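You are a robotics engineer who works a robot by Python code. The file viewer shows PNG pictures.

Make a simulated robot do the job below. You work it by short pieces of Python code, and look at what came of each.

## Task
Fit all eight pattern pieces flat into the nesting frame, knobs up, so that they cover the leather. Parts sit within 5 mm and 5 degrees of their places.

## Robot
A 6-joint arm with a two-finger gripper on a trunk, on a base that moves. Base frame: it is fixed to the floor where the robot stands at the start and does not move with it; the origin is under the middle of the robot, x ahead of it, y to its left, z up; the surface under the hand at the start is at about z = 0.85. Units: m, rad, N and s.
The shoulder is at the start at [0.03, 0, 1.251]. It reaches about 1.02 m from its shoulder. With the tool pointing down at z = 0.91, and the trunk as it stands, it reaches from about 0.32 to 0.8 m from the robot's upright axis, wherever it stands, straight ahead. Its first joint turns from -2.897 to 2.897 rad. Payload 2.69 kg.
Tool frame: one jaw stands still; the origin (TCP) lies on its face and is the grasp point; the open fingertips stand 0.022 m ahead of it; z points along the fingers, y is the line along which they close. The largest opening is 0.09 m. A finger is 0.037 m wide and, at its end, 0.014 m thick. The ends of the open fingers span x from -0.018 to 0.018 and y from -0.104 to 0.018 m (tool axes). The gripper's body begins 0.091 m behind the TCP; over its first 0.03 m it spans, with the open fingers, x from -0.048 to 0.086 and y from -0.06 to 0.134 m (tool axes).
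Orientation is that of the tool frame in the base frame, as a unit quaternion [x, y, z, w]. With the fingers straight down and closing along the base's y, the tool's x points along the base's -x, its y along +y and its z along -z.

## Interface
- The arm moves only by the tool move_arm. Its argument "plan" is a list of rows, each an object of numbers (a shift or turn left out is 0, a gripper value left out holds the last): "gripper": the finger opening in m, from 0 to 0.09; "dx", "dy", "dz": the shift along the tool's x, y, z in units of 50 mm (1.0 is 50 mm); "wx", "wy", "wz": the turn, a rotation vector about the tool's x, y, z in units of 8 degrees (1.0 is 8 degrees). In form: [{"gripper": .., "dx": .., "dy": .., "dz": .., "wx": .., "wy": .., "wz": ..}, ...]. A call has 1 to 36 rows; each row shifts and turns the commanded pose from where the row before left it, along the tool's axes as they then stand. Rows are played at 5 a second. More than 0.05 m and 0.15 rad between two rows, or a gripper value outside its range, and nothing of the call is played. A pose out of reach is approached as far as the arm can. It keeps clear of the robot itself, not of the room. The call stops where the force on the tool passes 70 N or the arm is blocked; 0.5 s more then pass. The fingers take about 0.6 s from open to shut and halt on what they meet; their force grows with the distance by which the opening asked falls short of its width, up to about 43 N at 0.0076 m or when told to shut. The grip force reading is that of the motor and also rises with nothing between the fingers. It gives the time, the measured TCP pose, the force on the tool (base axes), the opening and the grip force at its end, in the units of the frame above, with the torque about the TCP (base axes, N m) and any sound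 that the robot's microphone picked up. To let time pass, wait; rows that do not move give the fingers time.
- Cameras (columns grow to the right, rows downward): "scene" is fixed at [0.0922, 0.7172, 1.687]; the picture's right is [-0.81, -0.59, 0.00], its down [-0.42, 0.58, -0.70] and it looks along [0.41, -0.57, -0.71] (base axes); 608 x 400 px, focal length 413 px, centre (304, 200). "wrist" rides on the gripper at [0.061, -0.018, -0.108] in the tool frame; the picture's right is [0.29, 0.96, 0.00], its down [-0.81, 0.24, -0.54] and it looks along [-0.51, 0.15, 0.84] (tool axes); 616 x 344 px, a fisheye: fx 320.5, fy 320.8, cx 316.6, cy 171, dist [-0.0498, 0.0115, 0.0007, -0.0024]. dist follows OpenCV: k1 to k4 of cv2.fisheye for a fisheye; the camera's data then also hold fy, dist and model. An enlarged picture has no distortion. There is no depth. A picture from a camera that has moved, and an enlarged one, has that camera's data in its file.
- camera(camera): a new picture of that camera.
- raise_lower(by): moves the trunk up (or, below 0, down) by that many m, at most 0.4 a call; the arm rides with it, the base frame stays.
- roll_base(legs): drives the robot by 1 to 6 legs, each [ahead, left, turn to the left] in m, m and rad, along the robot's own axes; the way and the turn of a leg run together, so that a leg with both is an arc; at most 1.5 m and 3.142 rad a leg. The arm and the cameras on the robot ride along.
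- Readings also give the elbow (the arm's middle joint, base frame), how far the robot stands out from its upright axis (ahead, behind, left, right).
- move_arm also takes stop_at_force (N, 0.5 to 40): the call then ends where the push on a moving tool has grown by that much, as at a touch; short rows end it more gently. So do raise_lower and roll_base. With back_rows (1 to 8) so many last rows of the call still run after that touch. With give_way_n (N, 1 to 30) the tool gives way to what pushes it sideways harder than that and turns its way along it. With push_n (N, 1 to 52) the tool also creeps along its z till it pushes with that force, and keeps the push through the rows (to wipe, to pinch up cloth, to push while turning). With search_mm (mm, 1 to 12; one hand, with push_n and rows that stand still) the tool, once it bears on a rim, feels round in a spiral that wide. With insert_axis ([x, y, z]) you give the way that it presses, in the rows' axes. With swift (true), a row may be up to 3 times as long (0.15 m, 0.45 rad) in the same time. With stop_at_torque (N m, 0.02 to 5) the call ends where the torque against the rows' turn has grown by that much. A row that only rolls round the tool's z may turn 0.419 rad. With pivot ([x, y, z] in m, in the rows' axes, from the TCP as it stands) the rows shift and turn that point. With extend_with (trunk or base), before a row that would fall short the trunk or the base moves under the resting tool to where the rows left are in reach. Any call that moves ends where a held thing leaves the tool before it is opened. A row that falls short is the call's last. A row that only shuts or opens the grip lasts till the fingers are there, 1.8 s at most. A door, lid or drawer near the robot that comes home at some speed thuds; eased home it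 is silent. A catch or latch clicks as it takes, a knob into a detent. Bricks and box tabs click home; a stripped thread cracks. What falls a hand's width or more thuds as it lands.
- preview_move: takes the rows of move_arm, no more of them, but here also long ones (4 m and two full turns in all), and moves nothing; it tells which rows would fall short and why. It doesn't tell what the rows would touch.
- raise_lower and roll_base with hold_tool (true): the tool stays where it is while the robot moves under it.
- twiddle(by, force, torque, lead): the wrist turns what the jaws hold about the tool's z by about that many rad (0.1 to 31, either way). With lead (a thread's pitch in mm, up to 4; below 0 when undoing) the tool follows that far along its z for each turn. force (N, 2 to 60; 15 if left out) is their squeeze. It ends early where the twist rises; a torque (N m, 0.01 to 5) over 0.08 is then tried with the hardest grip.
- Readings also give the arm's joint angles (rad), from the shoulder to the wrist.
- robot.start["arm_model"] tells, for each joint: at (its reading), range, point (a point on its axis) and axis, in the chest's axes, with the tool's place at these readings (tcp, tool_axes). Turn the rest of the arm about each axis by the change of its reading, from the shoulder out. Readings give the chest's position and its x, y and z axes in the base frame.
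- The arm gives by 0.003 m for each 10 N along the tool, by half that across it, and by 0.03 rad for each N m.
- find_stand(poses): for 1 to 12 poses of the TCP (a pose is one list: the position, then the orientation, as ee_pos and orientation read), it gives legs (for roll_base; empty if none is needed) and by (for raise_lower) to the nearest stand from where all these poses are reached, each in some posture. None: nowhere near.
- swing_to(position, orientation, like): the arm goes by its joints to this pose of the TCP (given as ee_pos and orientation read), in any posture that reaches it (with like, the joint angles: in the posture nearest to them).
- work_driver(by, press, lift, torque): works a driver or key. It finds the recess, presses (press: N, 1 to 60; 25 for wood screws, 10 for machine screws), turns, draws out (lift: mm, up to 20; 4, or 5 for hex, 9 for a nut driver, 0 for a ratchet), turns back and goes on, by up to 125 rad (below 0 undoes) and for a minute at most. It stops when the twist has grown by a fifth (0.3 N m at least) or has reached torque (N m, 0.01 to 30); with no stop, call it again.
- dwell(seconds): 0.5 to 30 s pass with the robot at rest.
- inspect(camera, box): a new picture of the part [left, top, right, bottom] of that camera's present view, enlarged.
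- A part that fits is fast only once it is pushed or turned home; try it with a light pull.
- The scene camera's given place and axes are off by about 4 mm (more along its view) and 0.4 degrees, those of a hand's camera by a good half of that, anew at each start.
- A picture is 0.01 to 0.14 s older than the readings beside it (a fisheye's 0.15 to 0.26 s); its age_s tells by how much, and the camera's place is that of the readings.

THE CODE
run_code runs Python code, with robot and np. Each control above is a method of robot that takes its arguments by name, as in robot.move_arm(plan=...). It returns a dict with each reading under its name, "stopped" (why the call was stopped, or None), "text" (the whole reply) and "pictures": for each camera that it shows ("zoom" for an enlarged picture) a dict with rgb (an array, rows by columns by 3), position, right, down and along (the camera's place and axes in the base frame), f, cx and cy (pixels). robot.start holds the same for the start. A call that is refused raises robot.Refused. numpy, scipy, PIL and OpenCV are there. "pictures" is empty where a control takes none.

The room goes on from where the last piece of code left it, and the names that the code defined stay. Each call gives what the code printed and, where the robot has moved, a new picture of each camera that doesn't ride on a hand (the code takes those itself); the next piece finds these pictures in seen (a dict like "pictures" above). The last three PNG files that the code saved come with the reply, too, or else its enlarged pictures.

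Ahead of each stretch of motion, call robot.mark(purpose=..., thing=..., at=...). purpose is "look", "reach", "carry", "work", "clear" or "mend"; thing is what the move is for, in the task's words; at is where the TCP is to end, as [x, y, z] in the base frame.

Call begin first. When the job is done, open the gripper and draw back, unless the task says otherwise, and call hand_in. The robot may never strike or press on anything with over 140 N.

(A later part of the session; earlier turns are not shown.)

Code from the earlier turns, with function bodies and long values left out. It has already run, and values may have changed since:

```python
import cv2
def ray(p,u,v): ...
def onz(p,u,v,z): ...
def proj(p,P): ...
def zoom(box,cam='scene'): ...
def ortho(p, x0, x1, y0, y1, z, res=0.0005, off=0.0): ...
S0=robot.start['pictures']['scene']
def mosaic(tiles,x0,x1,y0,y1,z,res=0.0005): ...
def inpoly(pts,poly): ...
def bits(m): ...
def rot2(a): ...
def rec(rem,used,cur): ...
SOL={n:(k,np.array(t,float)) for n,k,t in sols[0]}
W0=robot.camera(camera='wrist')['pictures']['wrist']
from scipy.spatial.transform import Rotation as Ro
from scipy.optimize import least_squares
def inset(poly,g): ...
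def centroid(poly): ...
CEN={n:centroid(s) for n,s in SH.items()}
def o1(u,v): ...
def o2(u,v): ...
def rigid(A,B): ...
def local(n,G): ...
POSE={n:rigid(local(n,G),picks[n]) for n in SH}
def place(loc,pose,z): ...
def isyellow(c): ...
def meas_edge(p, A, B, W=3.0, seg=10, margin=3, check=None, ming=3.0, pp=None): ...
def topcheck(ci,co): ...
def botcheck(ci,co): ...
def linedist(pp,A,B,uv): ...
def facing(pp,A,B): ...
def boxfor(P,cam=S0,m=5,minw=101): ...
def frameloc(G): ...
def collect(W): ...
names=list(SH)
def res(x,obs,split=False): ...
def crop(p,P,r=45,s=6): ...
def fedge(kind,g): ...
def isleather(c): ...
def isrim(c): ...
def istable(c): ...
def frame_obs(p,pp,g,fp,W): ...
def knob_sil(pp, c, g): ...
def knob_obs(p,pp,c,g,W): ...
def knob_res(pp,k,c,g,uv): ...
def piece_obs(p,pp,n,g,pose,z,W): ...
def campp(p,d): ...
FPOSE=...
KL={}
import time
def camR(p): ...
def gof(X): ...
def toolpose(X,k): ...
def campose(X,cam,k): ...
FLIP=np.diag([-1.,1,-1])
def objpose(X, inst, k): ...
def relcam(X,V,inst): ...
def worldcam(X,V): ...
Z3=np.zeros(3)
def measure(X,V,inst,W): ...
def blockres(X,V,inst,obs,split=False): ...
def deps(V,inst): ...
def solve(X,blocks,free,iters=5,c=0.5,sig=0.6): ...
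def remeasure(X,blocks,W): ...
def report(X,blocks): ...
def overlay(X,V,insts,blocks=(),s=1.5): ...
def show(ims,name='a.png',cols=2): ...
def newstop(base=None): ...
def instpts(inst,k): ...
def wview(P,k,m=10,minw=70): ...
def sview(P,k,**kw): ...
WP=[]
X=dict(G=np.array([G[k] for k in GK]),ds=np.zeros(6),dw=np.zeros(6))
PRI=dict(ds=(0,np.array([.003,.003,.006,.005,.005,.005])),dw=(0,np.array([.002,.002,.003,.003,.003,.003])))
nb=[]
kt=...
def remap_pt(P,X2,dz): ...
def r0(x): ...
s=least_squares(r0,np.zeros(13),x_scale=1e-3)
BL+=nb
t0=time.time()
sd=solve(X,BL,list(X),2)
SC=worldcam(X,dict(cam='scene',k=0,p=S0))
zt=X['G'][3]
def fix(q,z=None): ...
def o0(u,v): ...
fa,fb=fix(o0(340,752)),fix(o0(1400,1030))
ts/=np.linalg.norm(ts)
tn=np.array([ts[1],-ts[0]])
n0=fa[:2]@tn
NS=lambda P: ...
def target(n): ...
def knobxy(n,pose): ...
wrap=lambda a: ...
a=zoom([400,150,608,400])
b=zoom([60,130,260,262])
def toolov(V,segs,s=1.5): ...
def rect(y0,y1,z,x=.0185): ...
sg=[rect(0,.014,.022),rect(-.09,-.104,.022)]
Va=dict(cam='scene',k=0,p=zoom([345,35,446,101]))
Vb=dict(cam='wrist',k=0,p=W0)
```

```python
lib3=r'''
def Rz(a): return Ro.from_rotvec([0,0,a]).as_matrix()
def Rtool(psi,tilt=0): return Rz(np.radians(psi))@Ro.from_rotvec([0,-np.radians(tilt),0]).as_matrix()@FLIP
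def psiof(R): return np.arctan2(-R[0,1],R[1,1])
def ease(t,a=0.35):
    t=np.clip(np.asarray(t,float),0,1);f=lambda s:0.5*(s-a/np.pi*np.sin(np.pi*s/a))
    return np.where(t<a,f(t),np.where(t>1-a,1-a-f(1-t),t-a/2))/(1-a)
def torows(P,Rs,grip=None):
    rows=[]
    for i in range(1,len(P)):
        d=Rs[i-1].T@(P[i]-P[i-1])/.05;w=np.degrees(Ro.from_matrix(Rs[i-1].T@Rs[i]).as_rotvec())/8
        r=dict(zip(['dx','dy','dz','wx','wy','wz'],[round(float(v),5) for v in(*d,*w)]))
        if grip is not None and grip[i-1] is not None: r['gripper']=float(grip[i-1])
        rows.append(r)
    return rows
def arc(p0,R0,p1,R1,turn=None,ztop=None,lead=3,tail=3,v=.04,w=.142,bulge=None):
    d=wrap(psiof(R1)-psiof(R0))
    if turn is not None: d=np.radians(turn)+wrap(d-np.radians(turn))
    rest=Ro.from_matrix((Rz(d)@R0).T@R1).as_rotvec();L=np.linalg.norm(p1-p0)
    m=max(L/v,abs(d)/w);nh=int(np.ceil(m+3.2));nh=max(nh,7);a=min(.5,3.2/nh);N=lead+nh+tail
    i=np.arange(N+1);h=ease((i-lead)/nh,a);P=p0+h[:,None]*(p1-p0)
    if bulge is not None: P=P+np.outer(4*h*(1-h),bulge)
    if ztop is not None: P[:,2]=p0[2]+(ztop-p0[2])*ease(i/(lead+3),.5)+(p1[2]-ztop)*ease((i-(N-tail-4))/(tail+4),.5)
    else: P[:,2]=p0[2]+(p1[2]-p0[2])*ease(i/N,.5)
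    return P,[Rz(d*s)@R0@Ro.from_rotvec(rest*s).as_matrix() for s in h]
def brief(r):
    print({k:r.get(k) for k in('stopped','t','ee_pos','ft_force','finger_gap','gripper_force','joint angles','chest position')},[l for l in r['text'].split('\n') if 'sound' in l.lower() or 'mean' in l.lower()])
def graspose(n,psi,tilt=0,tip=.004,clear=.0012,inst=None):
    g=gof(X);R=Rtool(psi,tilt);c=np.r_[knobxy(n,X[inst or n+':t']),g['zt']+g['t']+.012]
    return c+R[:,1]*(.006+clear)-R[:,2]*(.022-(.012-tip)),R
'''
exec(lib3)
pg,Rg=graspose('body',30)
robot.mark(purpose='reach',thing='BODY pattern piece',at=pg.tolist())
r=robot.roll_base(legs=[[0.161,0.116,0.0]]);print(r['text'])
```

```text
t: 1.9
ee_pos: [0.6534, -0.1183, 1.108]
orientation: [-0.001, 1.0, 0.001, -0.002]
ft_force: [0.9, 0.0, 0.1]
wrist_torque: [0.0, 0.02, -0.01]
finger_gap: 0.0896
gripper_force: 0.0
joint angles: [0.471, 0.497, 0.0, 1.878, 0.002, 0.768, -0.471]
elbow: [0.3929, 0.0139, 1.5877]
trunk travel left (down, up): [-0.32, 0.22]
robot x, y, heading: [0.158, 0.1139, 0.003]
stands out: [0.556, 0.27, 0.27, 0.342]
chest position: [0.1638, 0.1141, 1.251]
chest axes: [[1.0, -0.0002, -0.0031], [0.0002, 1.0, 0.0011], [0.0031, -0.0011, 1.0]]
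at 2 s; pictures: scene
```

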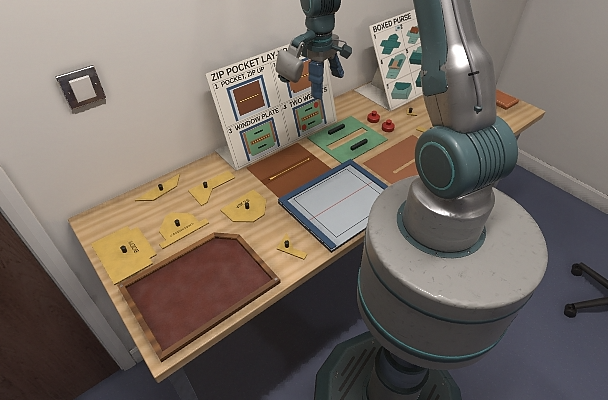

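```python
X['b1']=np.zeros(3);PRI['b1']=(0,np.array([.001,.001,.002]))
def addviews(k,insts,Ws=(8,4,2.5),minw=70):
    nb=[]
    for inst in insts:
        V=wview(instpts(inst,k),k,minw=minw)
        if V: nb.append(dict(V=V,inst=inst))
    return nb
k=newstop('b1')
nb=addviews(k,[n+':t' for n in names[:6]+['frame']])
nb+=[dict(V=dict(cam='wrist',k=k,p=zoom([0,0,120,60],'wrist')),inst='tri:t')]
for W in(8,4,2.5):
    remeasure(X,nb,W);solve(X,nb,['n%d'%k],3)
report(X,nb);BL+=nb;sd=solve(X,BL,list(X),3)
for q in('G','ds','dw','n0','n1','b1'): print(q,(X[q]*1000).round(2),(sd[q]*1000).round(2))
pg,Rg=graspose('body',30);p0,R0=toolpose(X,k)
P,Rs=arc(p0,Rtool(0),pg+[0,0,.04],Rg,lead=0,tail=2)
rows=torows(P,Rs,[.03]*(len(P)-1));print(len(rows))
print(robot.preview_move(plan=rows+[dict(dz=.8)])['text'])
```

```text
wrist 1 body:t 132 0.16;  wrist 1 card:t 114 0.24;  wrist 1 flap:t 192 0.18;  wrist 1 trap:t 148 0.18;  wrist 1 bigL:t 175 0.24;  wrist 1 smallL:t 137 0.1;  wrist 1 frame:t 256 0.11;  wrist 1 tri:t 68 0.13;
G [ 20.01   0.56   4.76 847.     5.83   6.    16.5    5.89  13.97   0.68   1.45   2.56  14.71] [0.03 0.01 0.02 2.31 0.02 0.1  0.1  0.04 0.04 0.05 0.03 0.05 0.05]
ds [-0.18 -4.06 -7.85  2.2  -1.78  0.28] [2.27 1.88 2.69 0.22 1.51 1.53]
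dw [ 0.66 -1.2   3.24 -1.58  1.46  3.22] [1.8  1.77 2.46 1.28 1.57 1.91]
n0 [ 0.18  0.01 -0.68  0.93  0.89 -1.11] [0.29 0.29 0.21 1.28 1.28 1.46]
n1 [-0.19 -0.    0.64  0.51 -1.35  0.21] [0.29 0.29 0.21 1.28 1.28 1.46]
b1 [-2.14 -0.01 -0.86] [0.5  0.75 1.2 ]
22
every row is in reach
at 2 s; pictures: scene, 066_zoom.png, 067_zoom.png, 068_zoom.png
```

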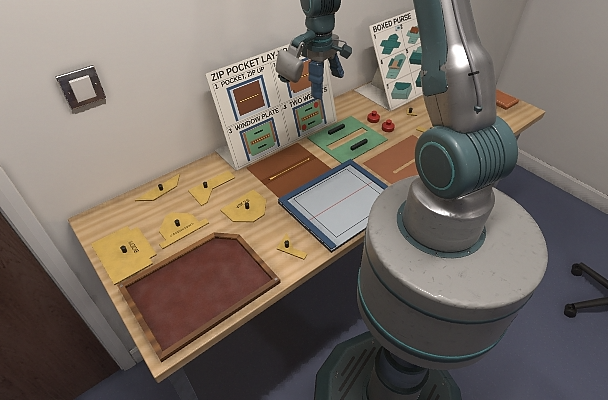

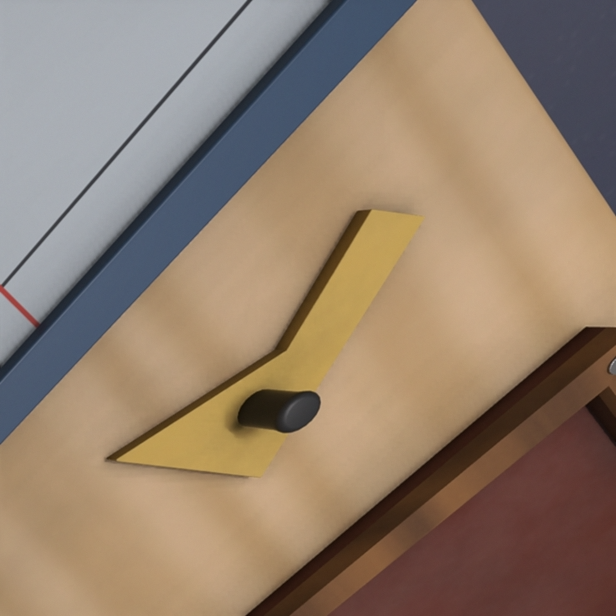

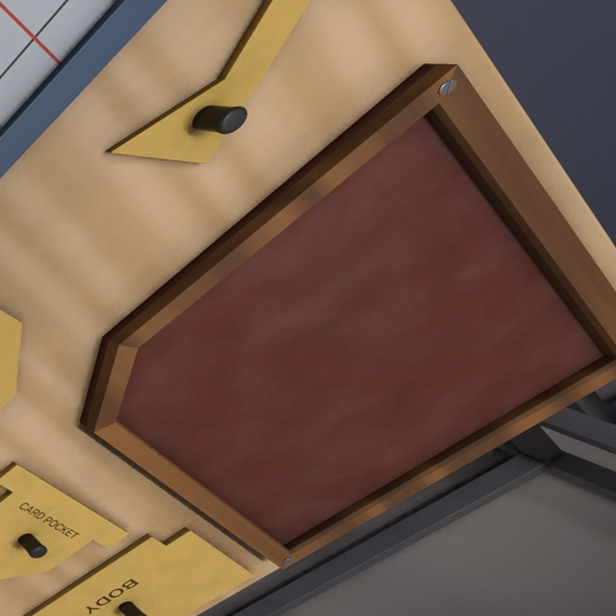

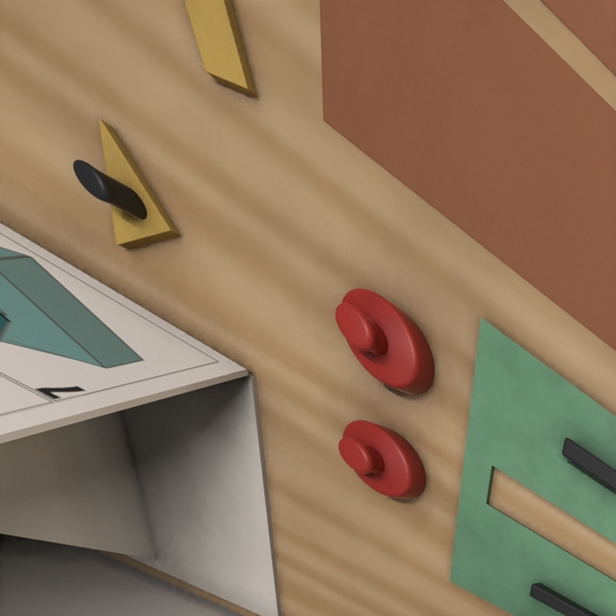

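```python
NPRI=np.array([.0006]*3+[.002]*3)
_ns=newstop
def newstop(base='b1'):
    time.sleep(.35);k=_ns(base);PRI['n%d'%k]=(0,NPRI);return k
for q in('n0','n1'): PRI[q]=(0,NPRI)
robot.mark(purpose='reach',thing='BODY pattern piece',at=pg.tolist())
r=robot.move_arm(plan=rows);brief(r);CMD=(P[-1],Rs[-1])
k=newstop()
def err(k):
    p,R=toolpose(X,k);print('pose-cmd mm',((p-CMD[0])*1000).round(2),'mrad',(Ro.from_matrix(R@CMD[1].T).as_rotvec()*1000).round(1))
err(k)
nb=addviews(k,['body:t','card:t','trap:t'])
nb+=[dict(V=dict(cam='wrist',k=k,p=zoom([150,0,460,30],'wrist')),inst='frame:t')]
remeasure(X,nb,8)
show([overlay(X,B['V'],[B['inst']],nb,1) for B in nb])
tp,tR=toolpose(X,k)
sg=[rect(0,.014,.022),rect(-.03,-.044,.022)]
show([toolov(sview(np.array([tp]),k),sg,2),toolov(dict(cam='wrist',k=k,p=WP[k]),sg,2)],'b.png',cols=1)
```

```text
{'stopped': None, 't': 7.0, 'ee_pos': [0.8412, 0.4734, 0.9179], 'ft_force': [-0.6, -0.3, 0.1], 'finger_gap': 0.0304, 'gripper_force': 0.1, 'joint angles': [-0.501, 1.293, 0.0, 0.833, 0.005, 1.014, -0.026], 'chest position': [0.1648, 0.1181, 1.2497]} []
pose-cmd mm [-1.35  2.61  0.84] mrad [2.8 7.  0.1]
at 7 s; pictures: scene, a.png, b.png
```

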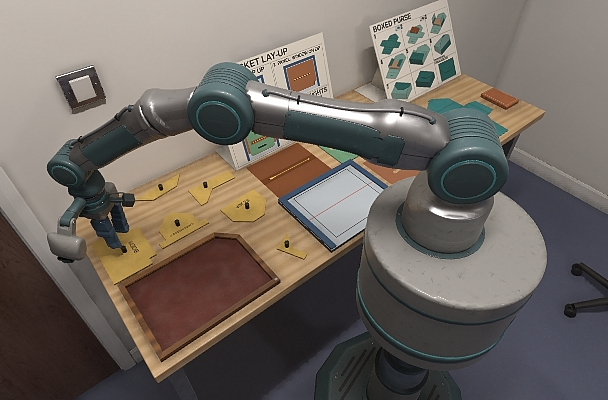

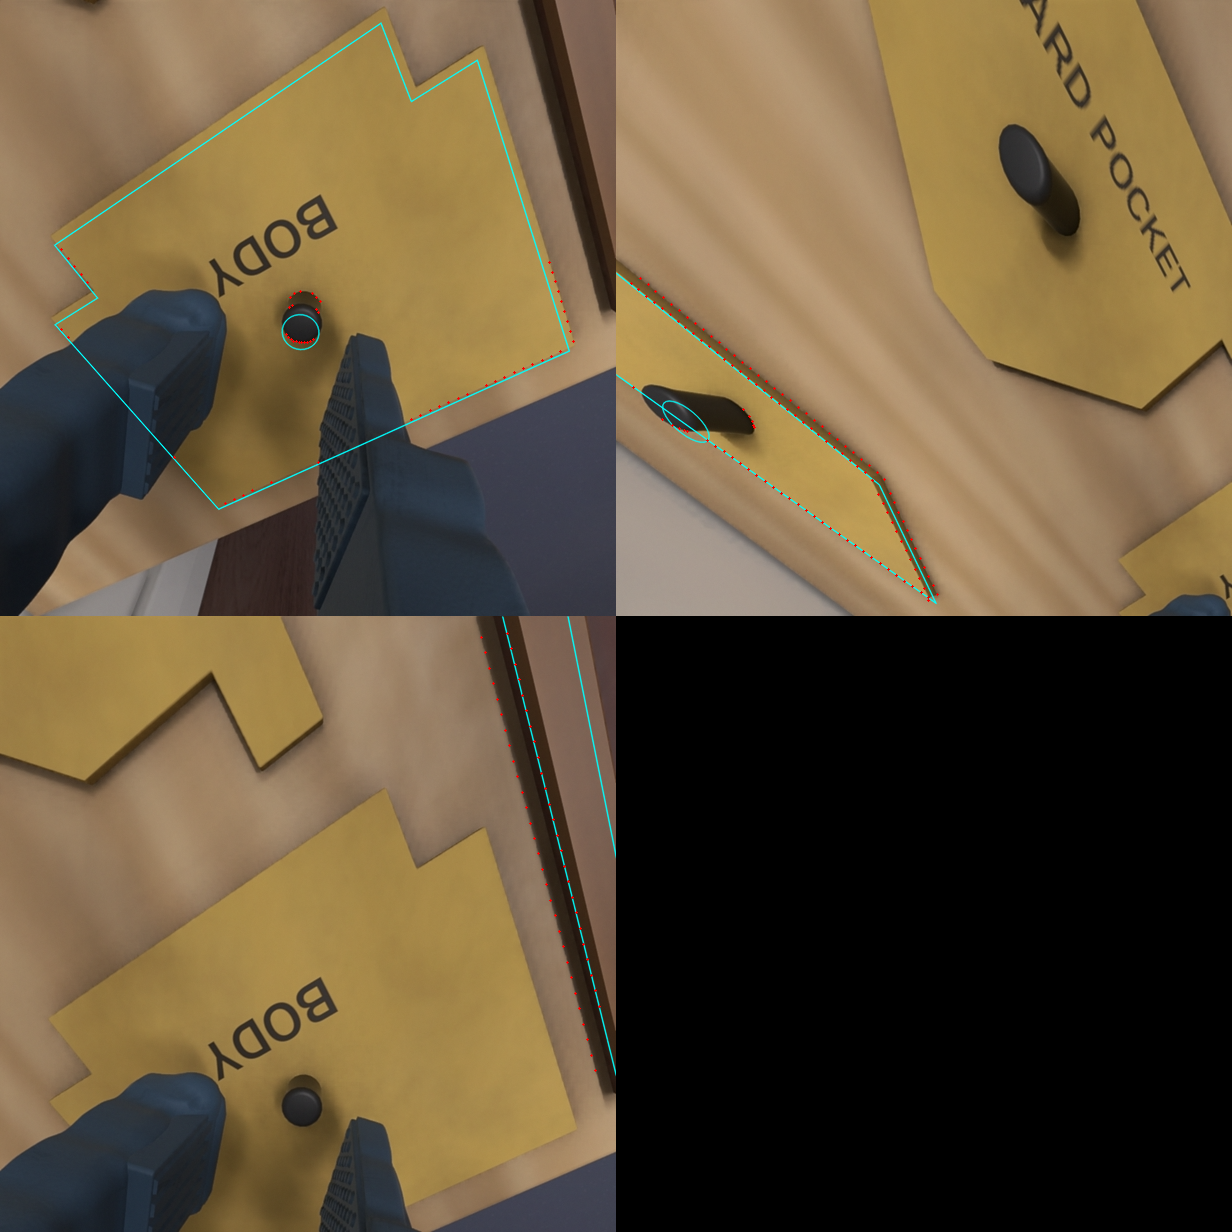

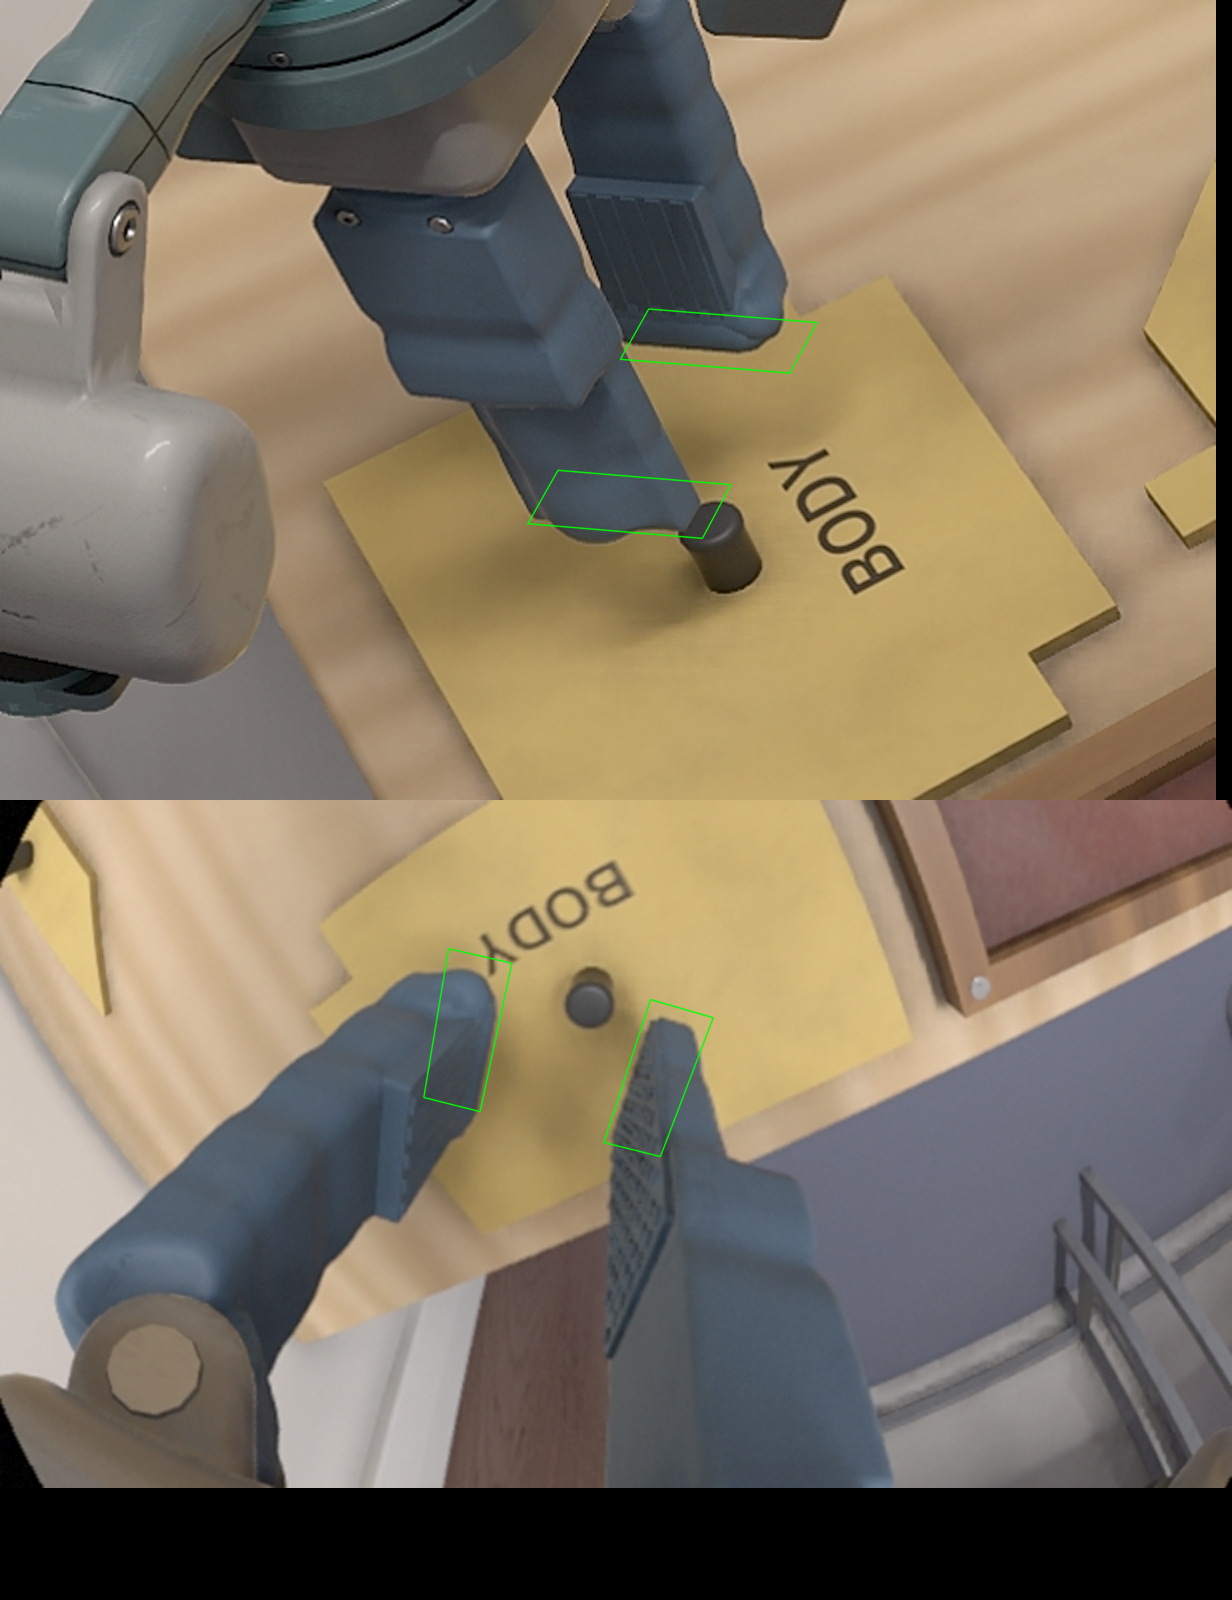

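```python
nb.append(dict(V=nb[1]['V'],inst='card:t'))
nb.append(dict(V=dict(cam='wrist',k=k,p=zoom([430,0,616,110],'wrist')),inst='frame:t'))
for W in(18,8,4,2.5):
    remeasure(X,nb,W);solve(X,nb,['n%d'%k],3)
report(X,nb);print((X['n%d'%k]*1000).round(2));BL+=nb;sd=solve(X,BL,list(X),4)
remeasure(X,nb,2.5);sd=solve(X,BL,list(X),2);report(X,nb)
for q in('G','ds','dw','n0','n1','n2','b1'): print(q,(X[q]*1000).round(2),(sd[q]*1000).round(2))
err(k)
def knobintool(inst,k):
    tp,tR=toolpose(X,k);op,oR=objpose(X,inst,k);c=op+oR@np.r_[X['k_'+inst.split(':')[0]],X['G'][2]];return (tR.T@(c-tp)*1000).round(2)
print(knobintool('body:t',k))
Vf=dict(cam='wrist',k=k,p=zoom([230,90,430,290],'wrist'))
sg=[[(-.0145,0,.022),(.0145,0,.022),(.018,0,-.018),(-.018,0,-.018)]]
show([overlay(X,nb[0]['V'],['body:t'],nb,1.3),toolov(Vf,sg,1.3)])
```

```text
wrist 2 body:t 132 0.14;  wrist 2 trap:t 144 0.18;  wrist 2 frame:t 23 0.17;  wrist 2 card:t 93 0.11;  wrist 2 frame:t 155 0.07;
[ 2.72  1.76 -2.04  1.82  0.68  1.74]
  wrist 2 body:t 132 0.11;  wrist 2 trap:t 144 0.15;  wrist 2 frame:t 23 0.04;  wrist 2 card:t 93 0.09;  wrist 2 frame:t 156 0.05;
G [ 19.97   0.56   4.77 847.7    5.82   6.02  16.45   5.89  13.97   0.66   1.44   2.57  14.66] [0.02 0.01 0.02 2.29 0.02 0.09 0.09 0.04 0.03 0.04 0.03 0.05 0.04]
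ds [ 1.63 -5.54 -4.85  2.13 -3.03 -0.95] [1.58 1.77 2.02 0.2  1.32 1.34]
dw [-0.53 -1.    4.1  -1.8   2.91  1.84] [1.53 1.66 2.27 1.09 1.33 1.6 ]
n0 [ 0.57  0.09 -0.21  0.45  0.95 -1.31] [0.54 0.55 0.36 1.08 1.09 1.37]
n1 [-0.9  -0.11  1.14  0.   -1.3  -0.07] [0.5  0.5  0.35 1.08 1.09 1.16]
n2 [ 0.31  0.16 -1.12  1.2   0.58  1.42] [0.56 0.55 0.38 1.11 1.11 1.16]
b1 [-1.62  0.15 -0.79] [0.67 0.76 1.19]
pose-cmd mm [-0.56  2.99 -0.27] mrad [4.  7.5 1.6]
[  2.35 -11.59  64.95]
at 7 s; pictures: a.png
```

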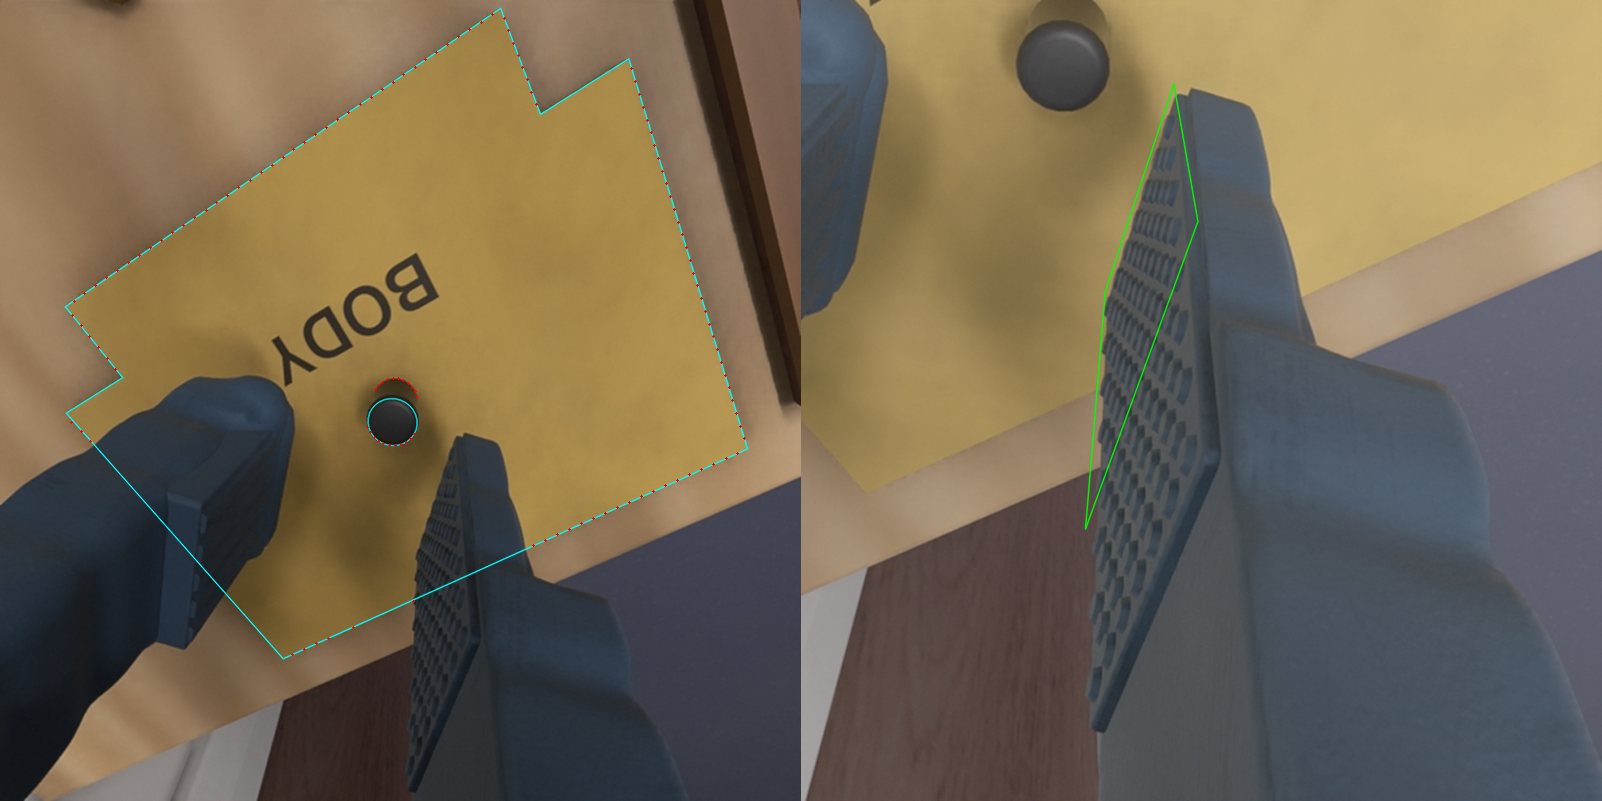

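```python
Vs2=sview(np.array([toolpose(X,2)[0]]),2)
def toolray(V,u,v):
    tp,tR=toolpose(X,V['k']);wc=worldcam(X,V);d=tR.T@ray(wc,u,v);return tR.T@(wc['position']-tp),d/np.linalg.norm(d)
def tri_(rs):
    A=sum(np.eye(3)-np.outer(d,d) for o,d in rs);b=sum((np.eye(3)-np.outer(d,d))@o for o,d in rs);P=np.linalg.solve(A,b)
    return (P*1000).round(1),[round(1000*np.linalg.norm(np.cross(P-o,d)),2) for o,d in rs]
print(tri_([toolray(Vf,452/1.3,105/1.3),toolray(Va,586/2,781/2)]))
tp,tR=toolpose(X,2);c=proj(worldcam(X,Vs2),tp+tR@[0,0,.022]).round().astype(int);print(c)
im=cv2.resize(Vs2['p']['rgb'][c[1]-50:c[1]+50,c[0]-70:c[0]+70],None,fx=6,fy=6,interpolation=cv2.INTER_CUBIC)
im2=cv2.resize(Va['p']['rgb'][300:400,200:340],None,fx=6,fy=6,interpolation=cv2.INTER_CUBIC)
show([(255*(i/255.)**.6).astype(np.uint8) for i in(im,im2)])
```

```text
(array([14.9,  9.6, 22.8]), [np.float64(0.49), np.float64(0.49)])
[323 237]
at 7 s; pictures: a.png
```

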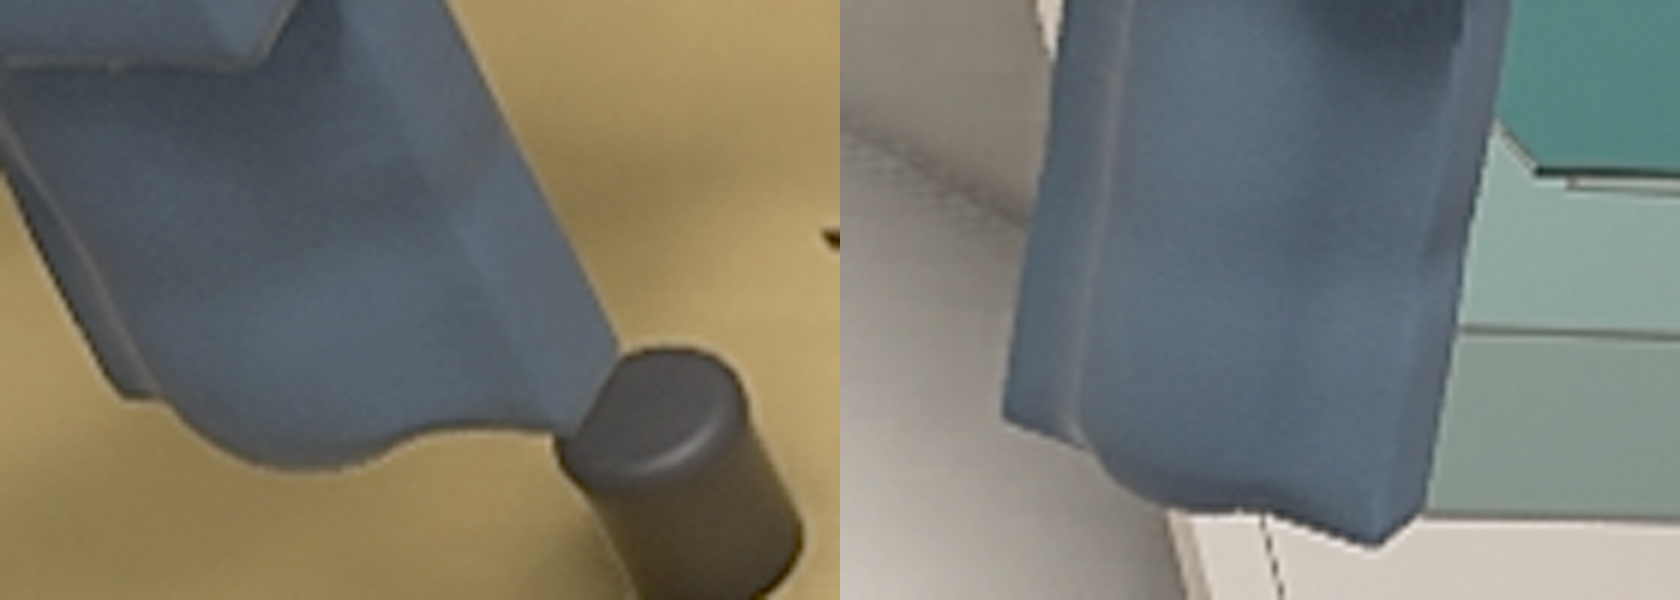

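```python
lib4=r'''
LOG=[]
def down(p0,R0,p1,R1,N=6,nl=3):
    i=np.arange(N+1);h=ease(i/nl,.5);P=p0+h[:,None]*(p1-p0);P[:,2]=p0[2]+(p1[2]-p0[2])*ease(i/N,.5)
    rv=Ro.from_matrix(R0.T@R1).as_rotvec();return P,[R0@Ro.from_rotvec(rv*s).as_matrix() for s in h]
def play(P,Rs,grip=None,pre=(),post=(),**kw):
    global CMD
    r=robot.move_arm(plan=list(pre)+torows(P,Rs,grip)+list(post),**kw);brief(r);CMD=(P[-1],Rs[-1]);LOG.append(r);return r
def attach(n,k,src=None):
    tp,tR=toolpose(X,k);op,oR=objpose(X,src or n+':t',k);R=tR@FLIP;M=R.T@oR
    ax=np.cross([0,0,1],M[:,2]);s=np.linalg.norm(ax);rv=ax/max(s,1e-9)*np.arcsin(s);Y=Ro.from_rotvec(-rv).as_matrix()@M
    X[n+':h']=np.r_[R.T@(op-tp),rv[:2],np.arctan2(Y[1,0],Y[0,0])];PRI[n+':h']=(X[n+':h'].copy(),np.array([.004]*3+[.08]*3))
def heldinfo(n,k):
    op,oR=objpose(X,n+':h',k);g=gof(X);L=place(local(n,g),Z3,0)@oR.T+op
    print(n,'knob in tool',knobintool(n+':h',k),'rot in hand',np.degrees(X[n+':h'][3:]).round(2),'world tilt',np.degrees(oR[:2,2]).round(2),'underside above table',((L[:,2].min()-g['zt'])*1000).round(1),((L[:,2].max()-g['zt'])*1000).round(1))
'''
exec(lib4)
pg,Rg=graspose('body',30,tip=.0042)
robot.mark(purpose='reach',thing='BODY pattern piece',at=pg.tolist())
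P,Rs=down(*toolpose(X,k),pg,Rg)
r=play(P,Rs,grip=[.026,.022,.022,.022,.022,.022],post=[dict(gripper=.018),dict(gripper=.006)])
k=newstop();err(k)
attach('body',k);heldinfo('body',k)
nb=addviews(k,['body:h','trap:t'])+[dict(V=dict(cam='wrist',k=k,p=zoom([430,0,616,110],'wrist')),inst='frame:t'),dict(V=sview(instpts('body:h',k),k),inst='body:h')]
for W in(14,7,4,2.5):
    remeasure(X,nb,W);sd=solve(X,nb,['n%d'%k,'body:h'],3)
report(X,nb);print((X['n%d'%k]*1000).round(2));heldinfo('body',k)
show([overlay(X,B['V'],[B['inst']],nb,1.1) for B in nb])
```

```text
{'stopped': None, 't': 9.5, 'ee_pos': [0.8418, 0.4713, 0.88], 'ft_force': [0.4, -0.9, -0.1], 'finger_gap': 0.0112, 'gripper_force': 27.6, 'joint angles': [-0.497, 1.361, 0.0, 0.798, -0.002, 0.983, -0.026], 'chest position': [0.165, 0.1181, 1.2496]} ['mean force: [0.24, -0.02, 0.01]']
pose-cmd mm [0.42 0.03 0.99] mrad [-1.1  4.   0.2]
body knob in tool [ 0.27 -7.05 27.19] rot in hand [  -0.06   -0.23 -134.75] world tilt [-0.  0.] underside above table 0.0 0.0
  wrist 3 body:h 106 0.1;  wrist 3 trap:t 93 0.21;  wrist 3 frame:t 192 0.06;  scene 3 body:h 85 0.1;
[-0.39 -0.38  0.87 -0.76 -2.    1.4 ]
body knob in tool [-0.9  -5.92 27.51] rot in hand [  -0.4     0.15 -134.66] world tilt [0.04 0.52] underside above table -0.1 1.2
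at 9 s; pictures: scene, a.png
```

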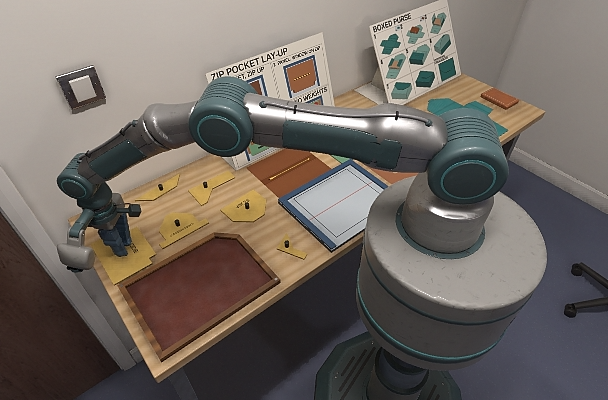

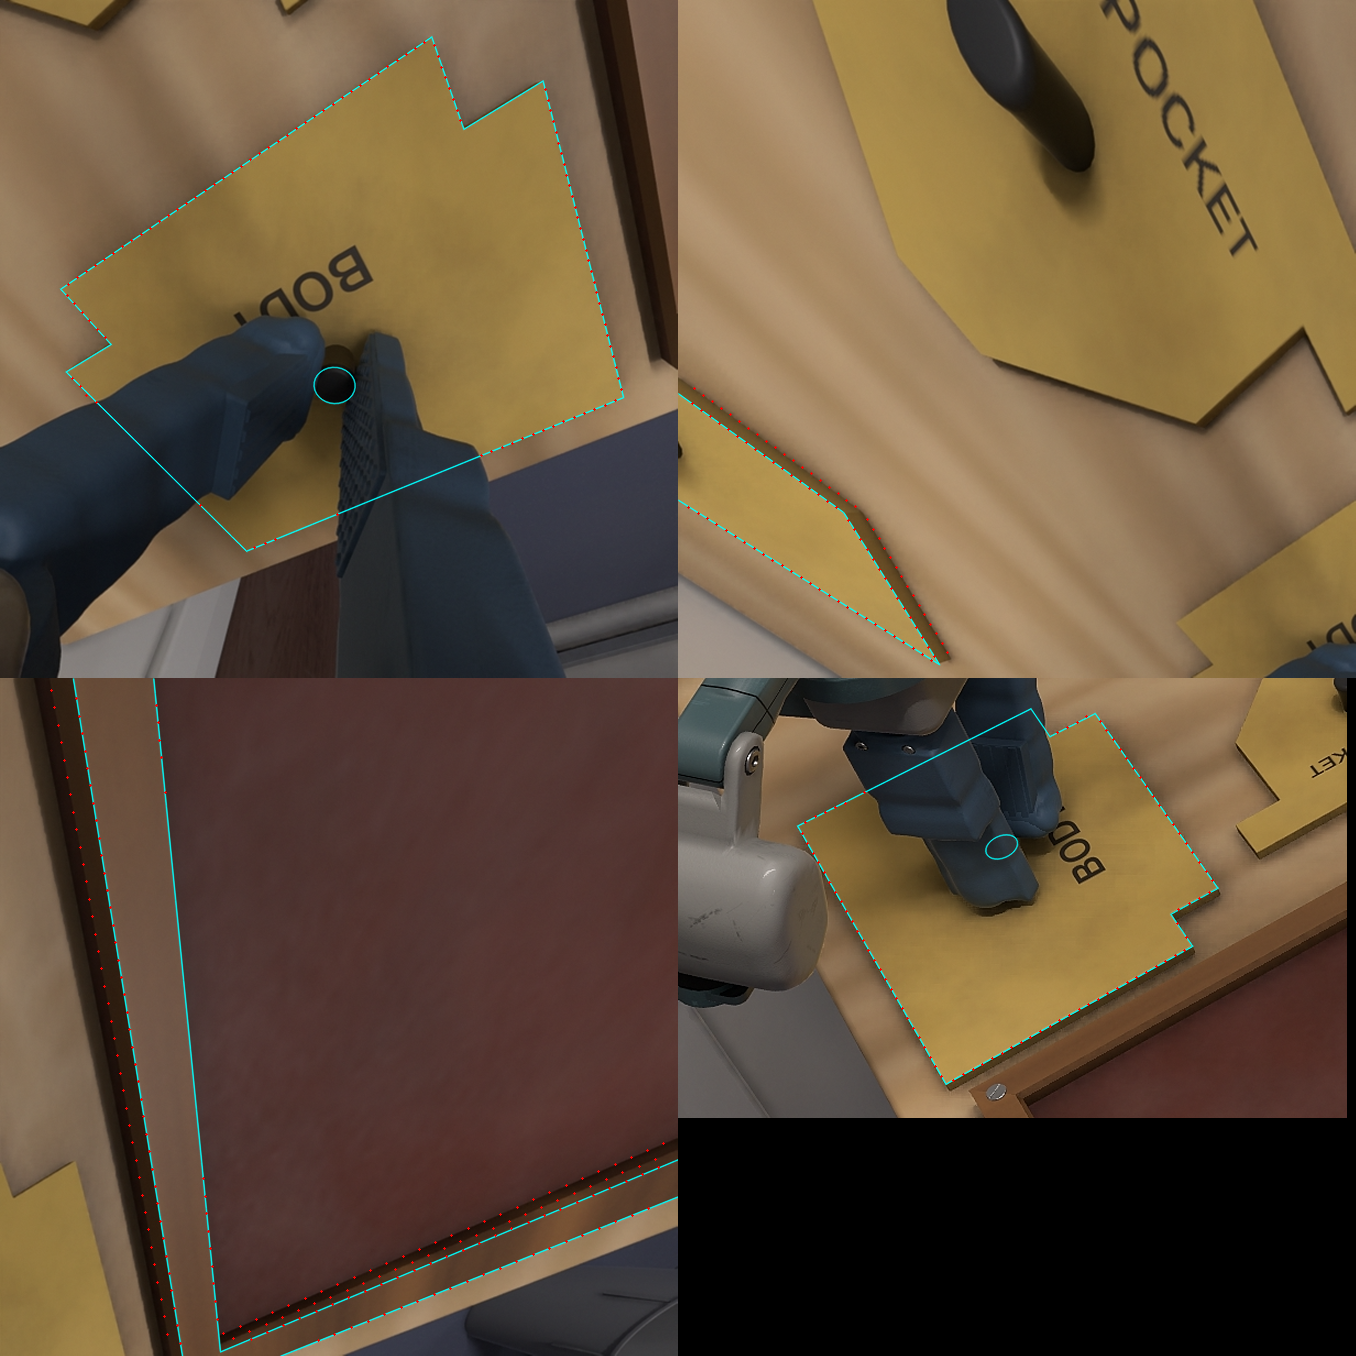

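```python
lib5=r'''
BIAS=dict(body=(-.3,.3),flap=(.3,.3),card=(.25,0),bigL=(0,.1),trap=(0,-.2),smallL=(.2,-.2),tri=(0,.1),strip=(-.1,0))
def tgt(n):
    t=target(n);t[:2]+=rot2(X['frame:t'][2])@np.array(BIAS[n])*1e-3;return t
def placepose(n,h=0,t=None):
    g=gof(X);t=tgt(n) if t is None else t;v=X[n+':h']
    M=Ro.from_rotvec([v[3],v[4],0]).as_matrix()@Rz(v[5]);R=Rz(t[2])@M.T
    return np.r_[t[:2],g['zt']+g['lz']+h]-R@v[:3],R@FLIP
def offby(n,inst,k):
    op,oR=objpose(X,inst,k);t=target(n)
    print(inst,'off its place (frame axes, mm)',(rot2(-X['frame:t'][2])@(op[:2]-t[:2])*1000).round(2),'deg',np.degrees(wrap(np.arctan2(oR[1,0],oR[0,0])-t[2])).round(2))
PLACED=[]
def lookheld(n,k,Ws=(14,7,4,2.5),low=False):
    V=wview(instpts(n+':h',k),k,m=25,minw=160)
    nb=[dict(V=V,inst=n+':h'),dict(V=sview(instpts(n+':h',k),k),inst=n+':h'),dict(V=V,inst='frame:t')]
    Vs=[V,nb[1]['V']]
    for box in([0,0,300,300],[316,0,616,300]):
        U=dict(cam='wrist',k=k,p=zoom(box,'wrist'));Vs.append(U);nb.append(dict(V=U,inst='frame:t'))
        nb+=[dict(V=U,inst=m+':t') for m in names if m!=n and m not in PLACED]
    for W in Ws:
        remeasure(X,nb,W);sd=solve(X,nb,['n%d'%k,n+':h'],3)
    nb=[B for B in nb if sum(len(o[2]) for o in B['obs'])>5]
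    report(X,nb);print('noise',(X['n%d'%k]*1000).round(2));heldinfo(n,k);offby(n,n+':h',k);err(k)
    show([overlay(X,U,[n+':h','frame:t'],nb,1.1) for U in Vs]);return nb
'''
exec(lib5)
BL+=[B for B in nb if ':t' in B['inst']]
p1,R1=placepose('body',.02);R1=Rtool(np.degrees(psiof(R1)))
robot.mark(purpose='carry',thing='BODY pattern piece',at=placepose('body')[0].tolist())
p0,R0=toolpose(X,k)
P,Rs=arc(p0,R0,p1,R1,turn=-90,ztop=p0[2]+.055,lead=2,tail=2)
r=play(P,Rs)
k=newstop();nb=lookheld('body',k)
```

```text
{'stopped': None, 't': 13.5, 'ee_pos': [0.6763, 0.4729, 0.9044], 'ft_force': [-0.3, 0.0, -1.7], 'finger_gap': 0.0106, 'gripper_force': 27.5, 'joint angles': [-0.635, 0.997, 0.0, 1.573, -0.002, 0.569, 1.686], 'chest position': [0.1632, 0.1186, 1.2502]} []
  wrist 4 body:h 102 0.05;  scene 4 body:h 72 0.04;  wrist 4 frame:t 59 0.13;  wrist 4 frame:t 132 0.08;  wrist 4 card:t 37 0.16;  wrist 4 flap:t 12 0.62;  wrist 4 bigL:t 22 0.41;  wrist 4 smallL:t 51 0.14;  wrist 4 frame:t 82 0.06;  wrist 4 card:t 42 0.14;  wrist 4 flap:t 10 0.07;
noise [0.61 3.89 1.29 0.56 0.34 0.62]
body knob in tool [-0.83 -5.99 27.26] rot in hand [  -0.73    0.07 -134.65] world tilt [0.57 0.14] underside above table 24.5 26.2
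body:h off its place (frame axes, mm) [-2.55 -1.72] deg -0.1
pose-cmd mm [-1.09  2.63 -0.74] mrad [ 2.8 -1.7 -1.9]
at 14 s; pictures: scene, a.png
```

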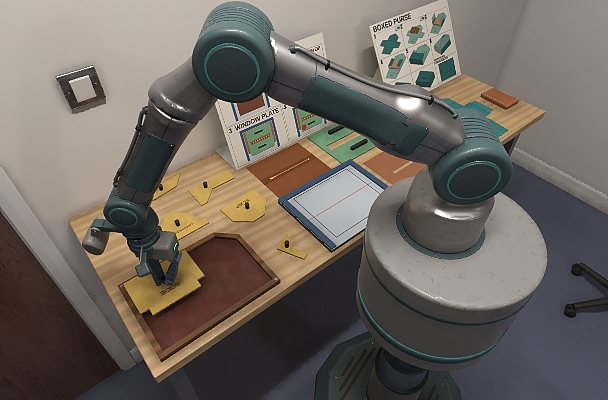

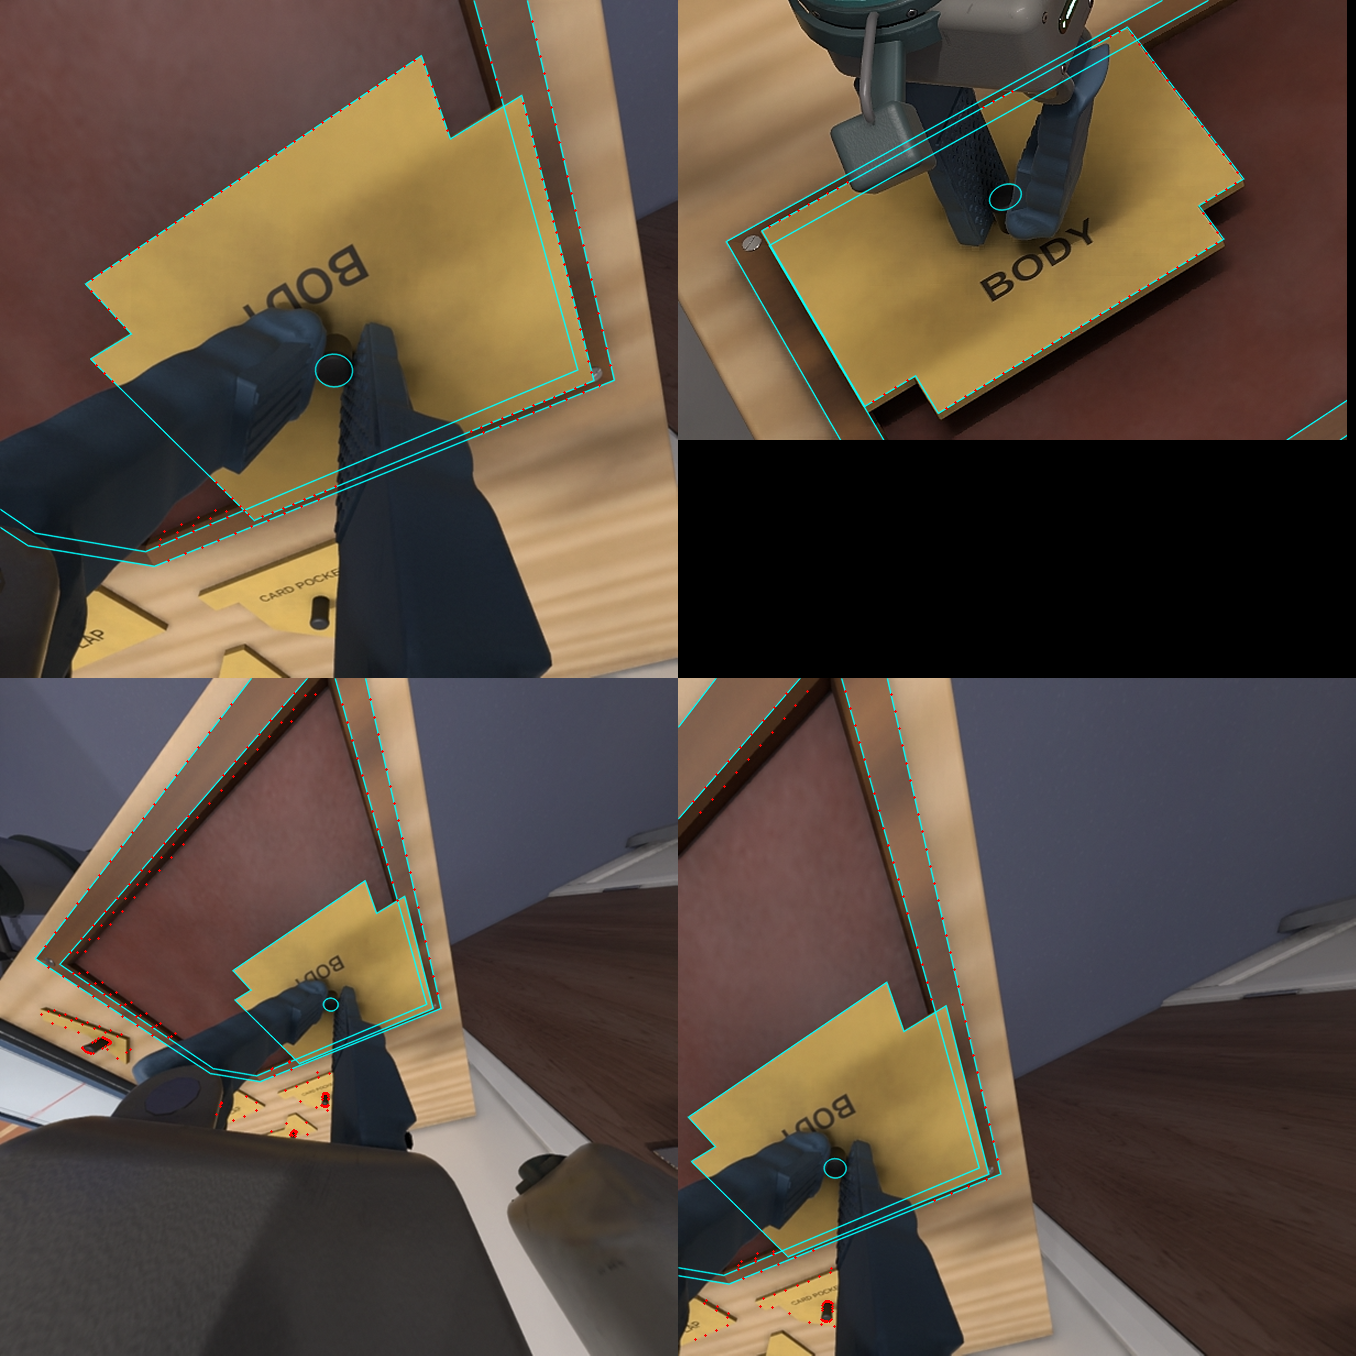

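```python
def fullBA(nb,keep=True):
    global BL
    fr=[f for f in X if ':h' not in f and ':f' not in f]+list({B['inst'] for B in nb if ':h' in B['inst']})
    sd=solve(X,BL+nb,fr,3)
    if keep: BL+=[B for B in nb if ':t' in B['inst'] and sum(len(o[2]) for o in B['obs'])>25]
    for q in('G','dw','b1'): print(q,(X[q]*1000).round(2)[:6],(sd[q]*1000).round(2)[:6])
NPRI[:3]=.001
fullBA(nb)
for j in range(k+1): print(j,(X['n%d'%j]*1000).round(2))
heldinfo('body',k);offby('body','body:h',k)
p1,R1=placepose('body',.0105)
P,Rs=down(*toolpose(X,k),p1,R1,N=3,nl=3)
r=play(P,Rs)
k=newstop();nb=lookheld('body',k)
```

```text
G [ 19.97   0.56   4.78 848.07   5.81   6.02] [0.02 0.01 0.02 1.94 0.02 0.09]
dw [ 0.08 -2.8   1.87 -1.77  2.07  2.78] [0.79 1.16 1.71 0.88 1.07 1.32]
b1 [-0.79  0.25 -0.06] [0.79 0.83 1.24]
0 [ 0.86  0.14 -0.69  0.64  0.96 -1.3 ]
1 [-1.37 -0.81  0.67  0.19 -1.3  -0.79]
2 [ 0.54  0.51 -1.64  1.33  0.72  0.69]
3 [-0.14 -0.2   0.42 -0.3  -1.03  0.84]
4 [ 0.18  0.76  0.76  0.46  0.11 -0.01]
body knob in tool [ 1.91 -6.29 26.35] rot in hand [  -0.74    0.08 -134.72] world tilt [0.57 0.14] underside above table 24.5 26.2
body:h off its place (frame axes, mm) [-2.58 -1.74] deg -0.1
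{'stopped': None, 't': 14.4, 'ee_pos': [0.6773, 0.4694, 0.8963], 'ft_force': [0.4, -0.8, -1.5], 'finger_gap': 0.0106, 'gripper_force': 26.7, 'joint angles': [-0.632, 1.007, 0.0, 1.581, -0.019, 0.534, 1.7], 'chest position': [0.1635, 0.1187, 1.2502]} []
  wrist 5 body:h 102 0.09;  scene 5 body:h 71 0.32;  wrist 5 frame:t 62 0.15;  wrist 5 frame:t 142 0.07;  wrist 5 card:t 35 0.14;  wrist 5 flap:t 11 0.54;  wrist 5 bigL:t 23 0.4;  wrist 5 smallL:t 52 0.14;  wrist 5 frame:t 94 0.07;  wrist 5 card:t 43 0.16;  wrist 5 flap:t 10 0.16;
noise [ 0.25  1.9   1.61 -3.58  4.54 -1.03]
body knob in tool [ 2.07 -6.29 26.81] rot in hand [  -0.39   -0.27 -134.77] world tilt [-0.57  0.51] underside above table 16.9 19.2
body:h off its place (frame axes, mm) [-1.04  0.38] deg -0.15
pose-cmd mm [0.26 0.77 2.06] mrad [-6.5 -1.6 -1.8]
at 14 s; pictures: scene, a.png
```

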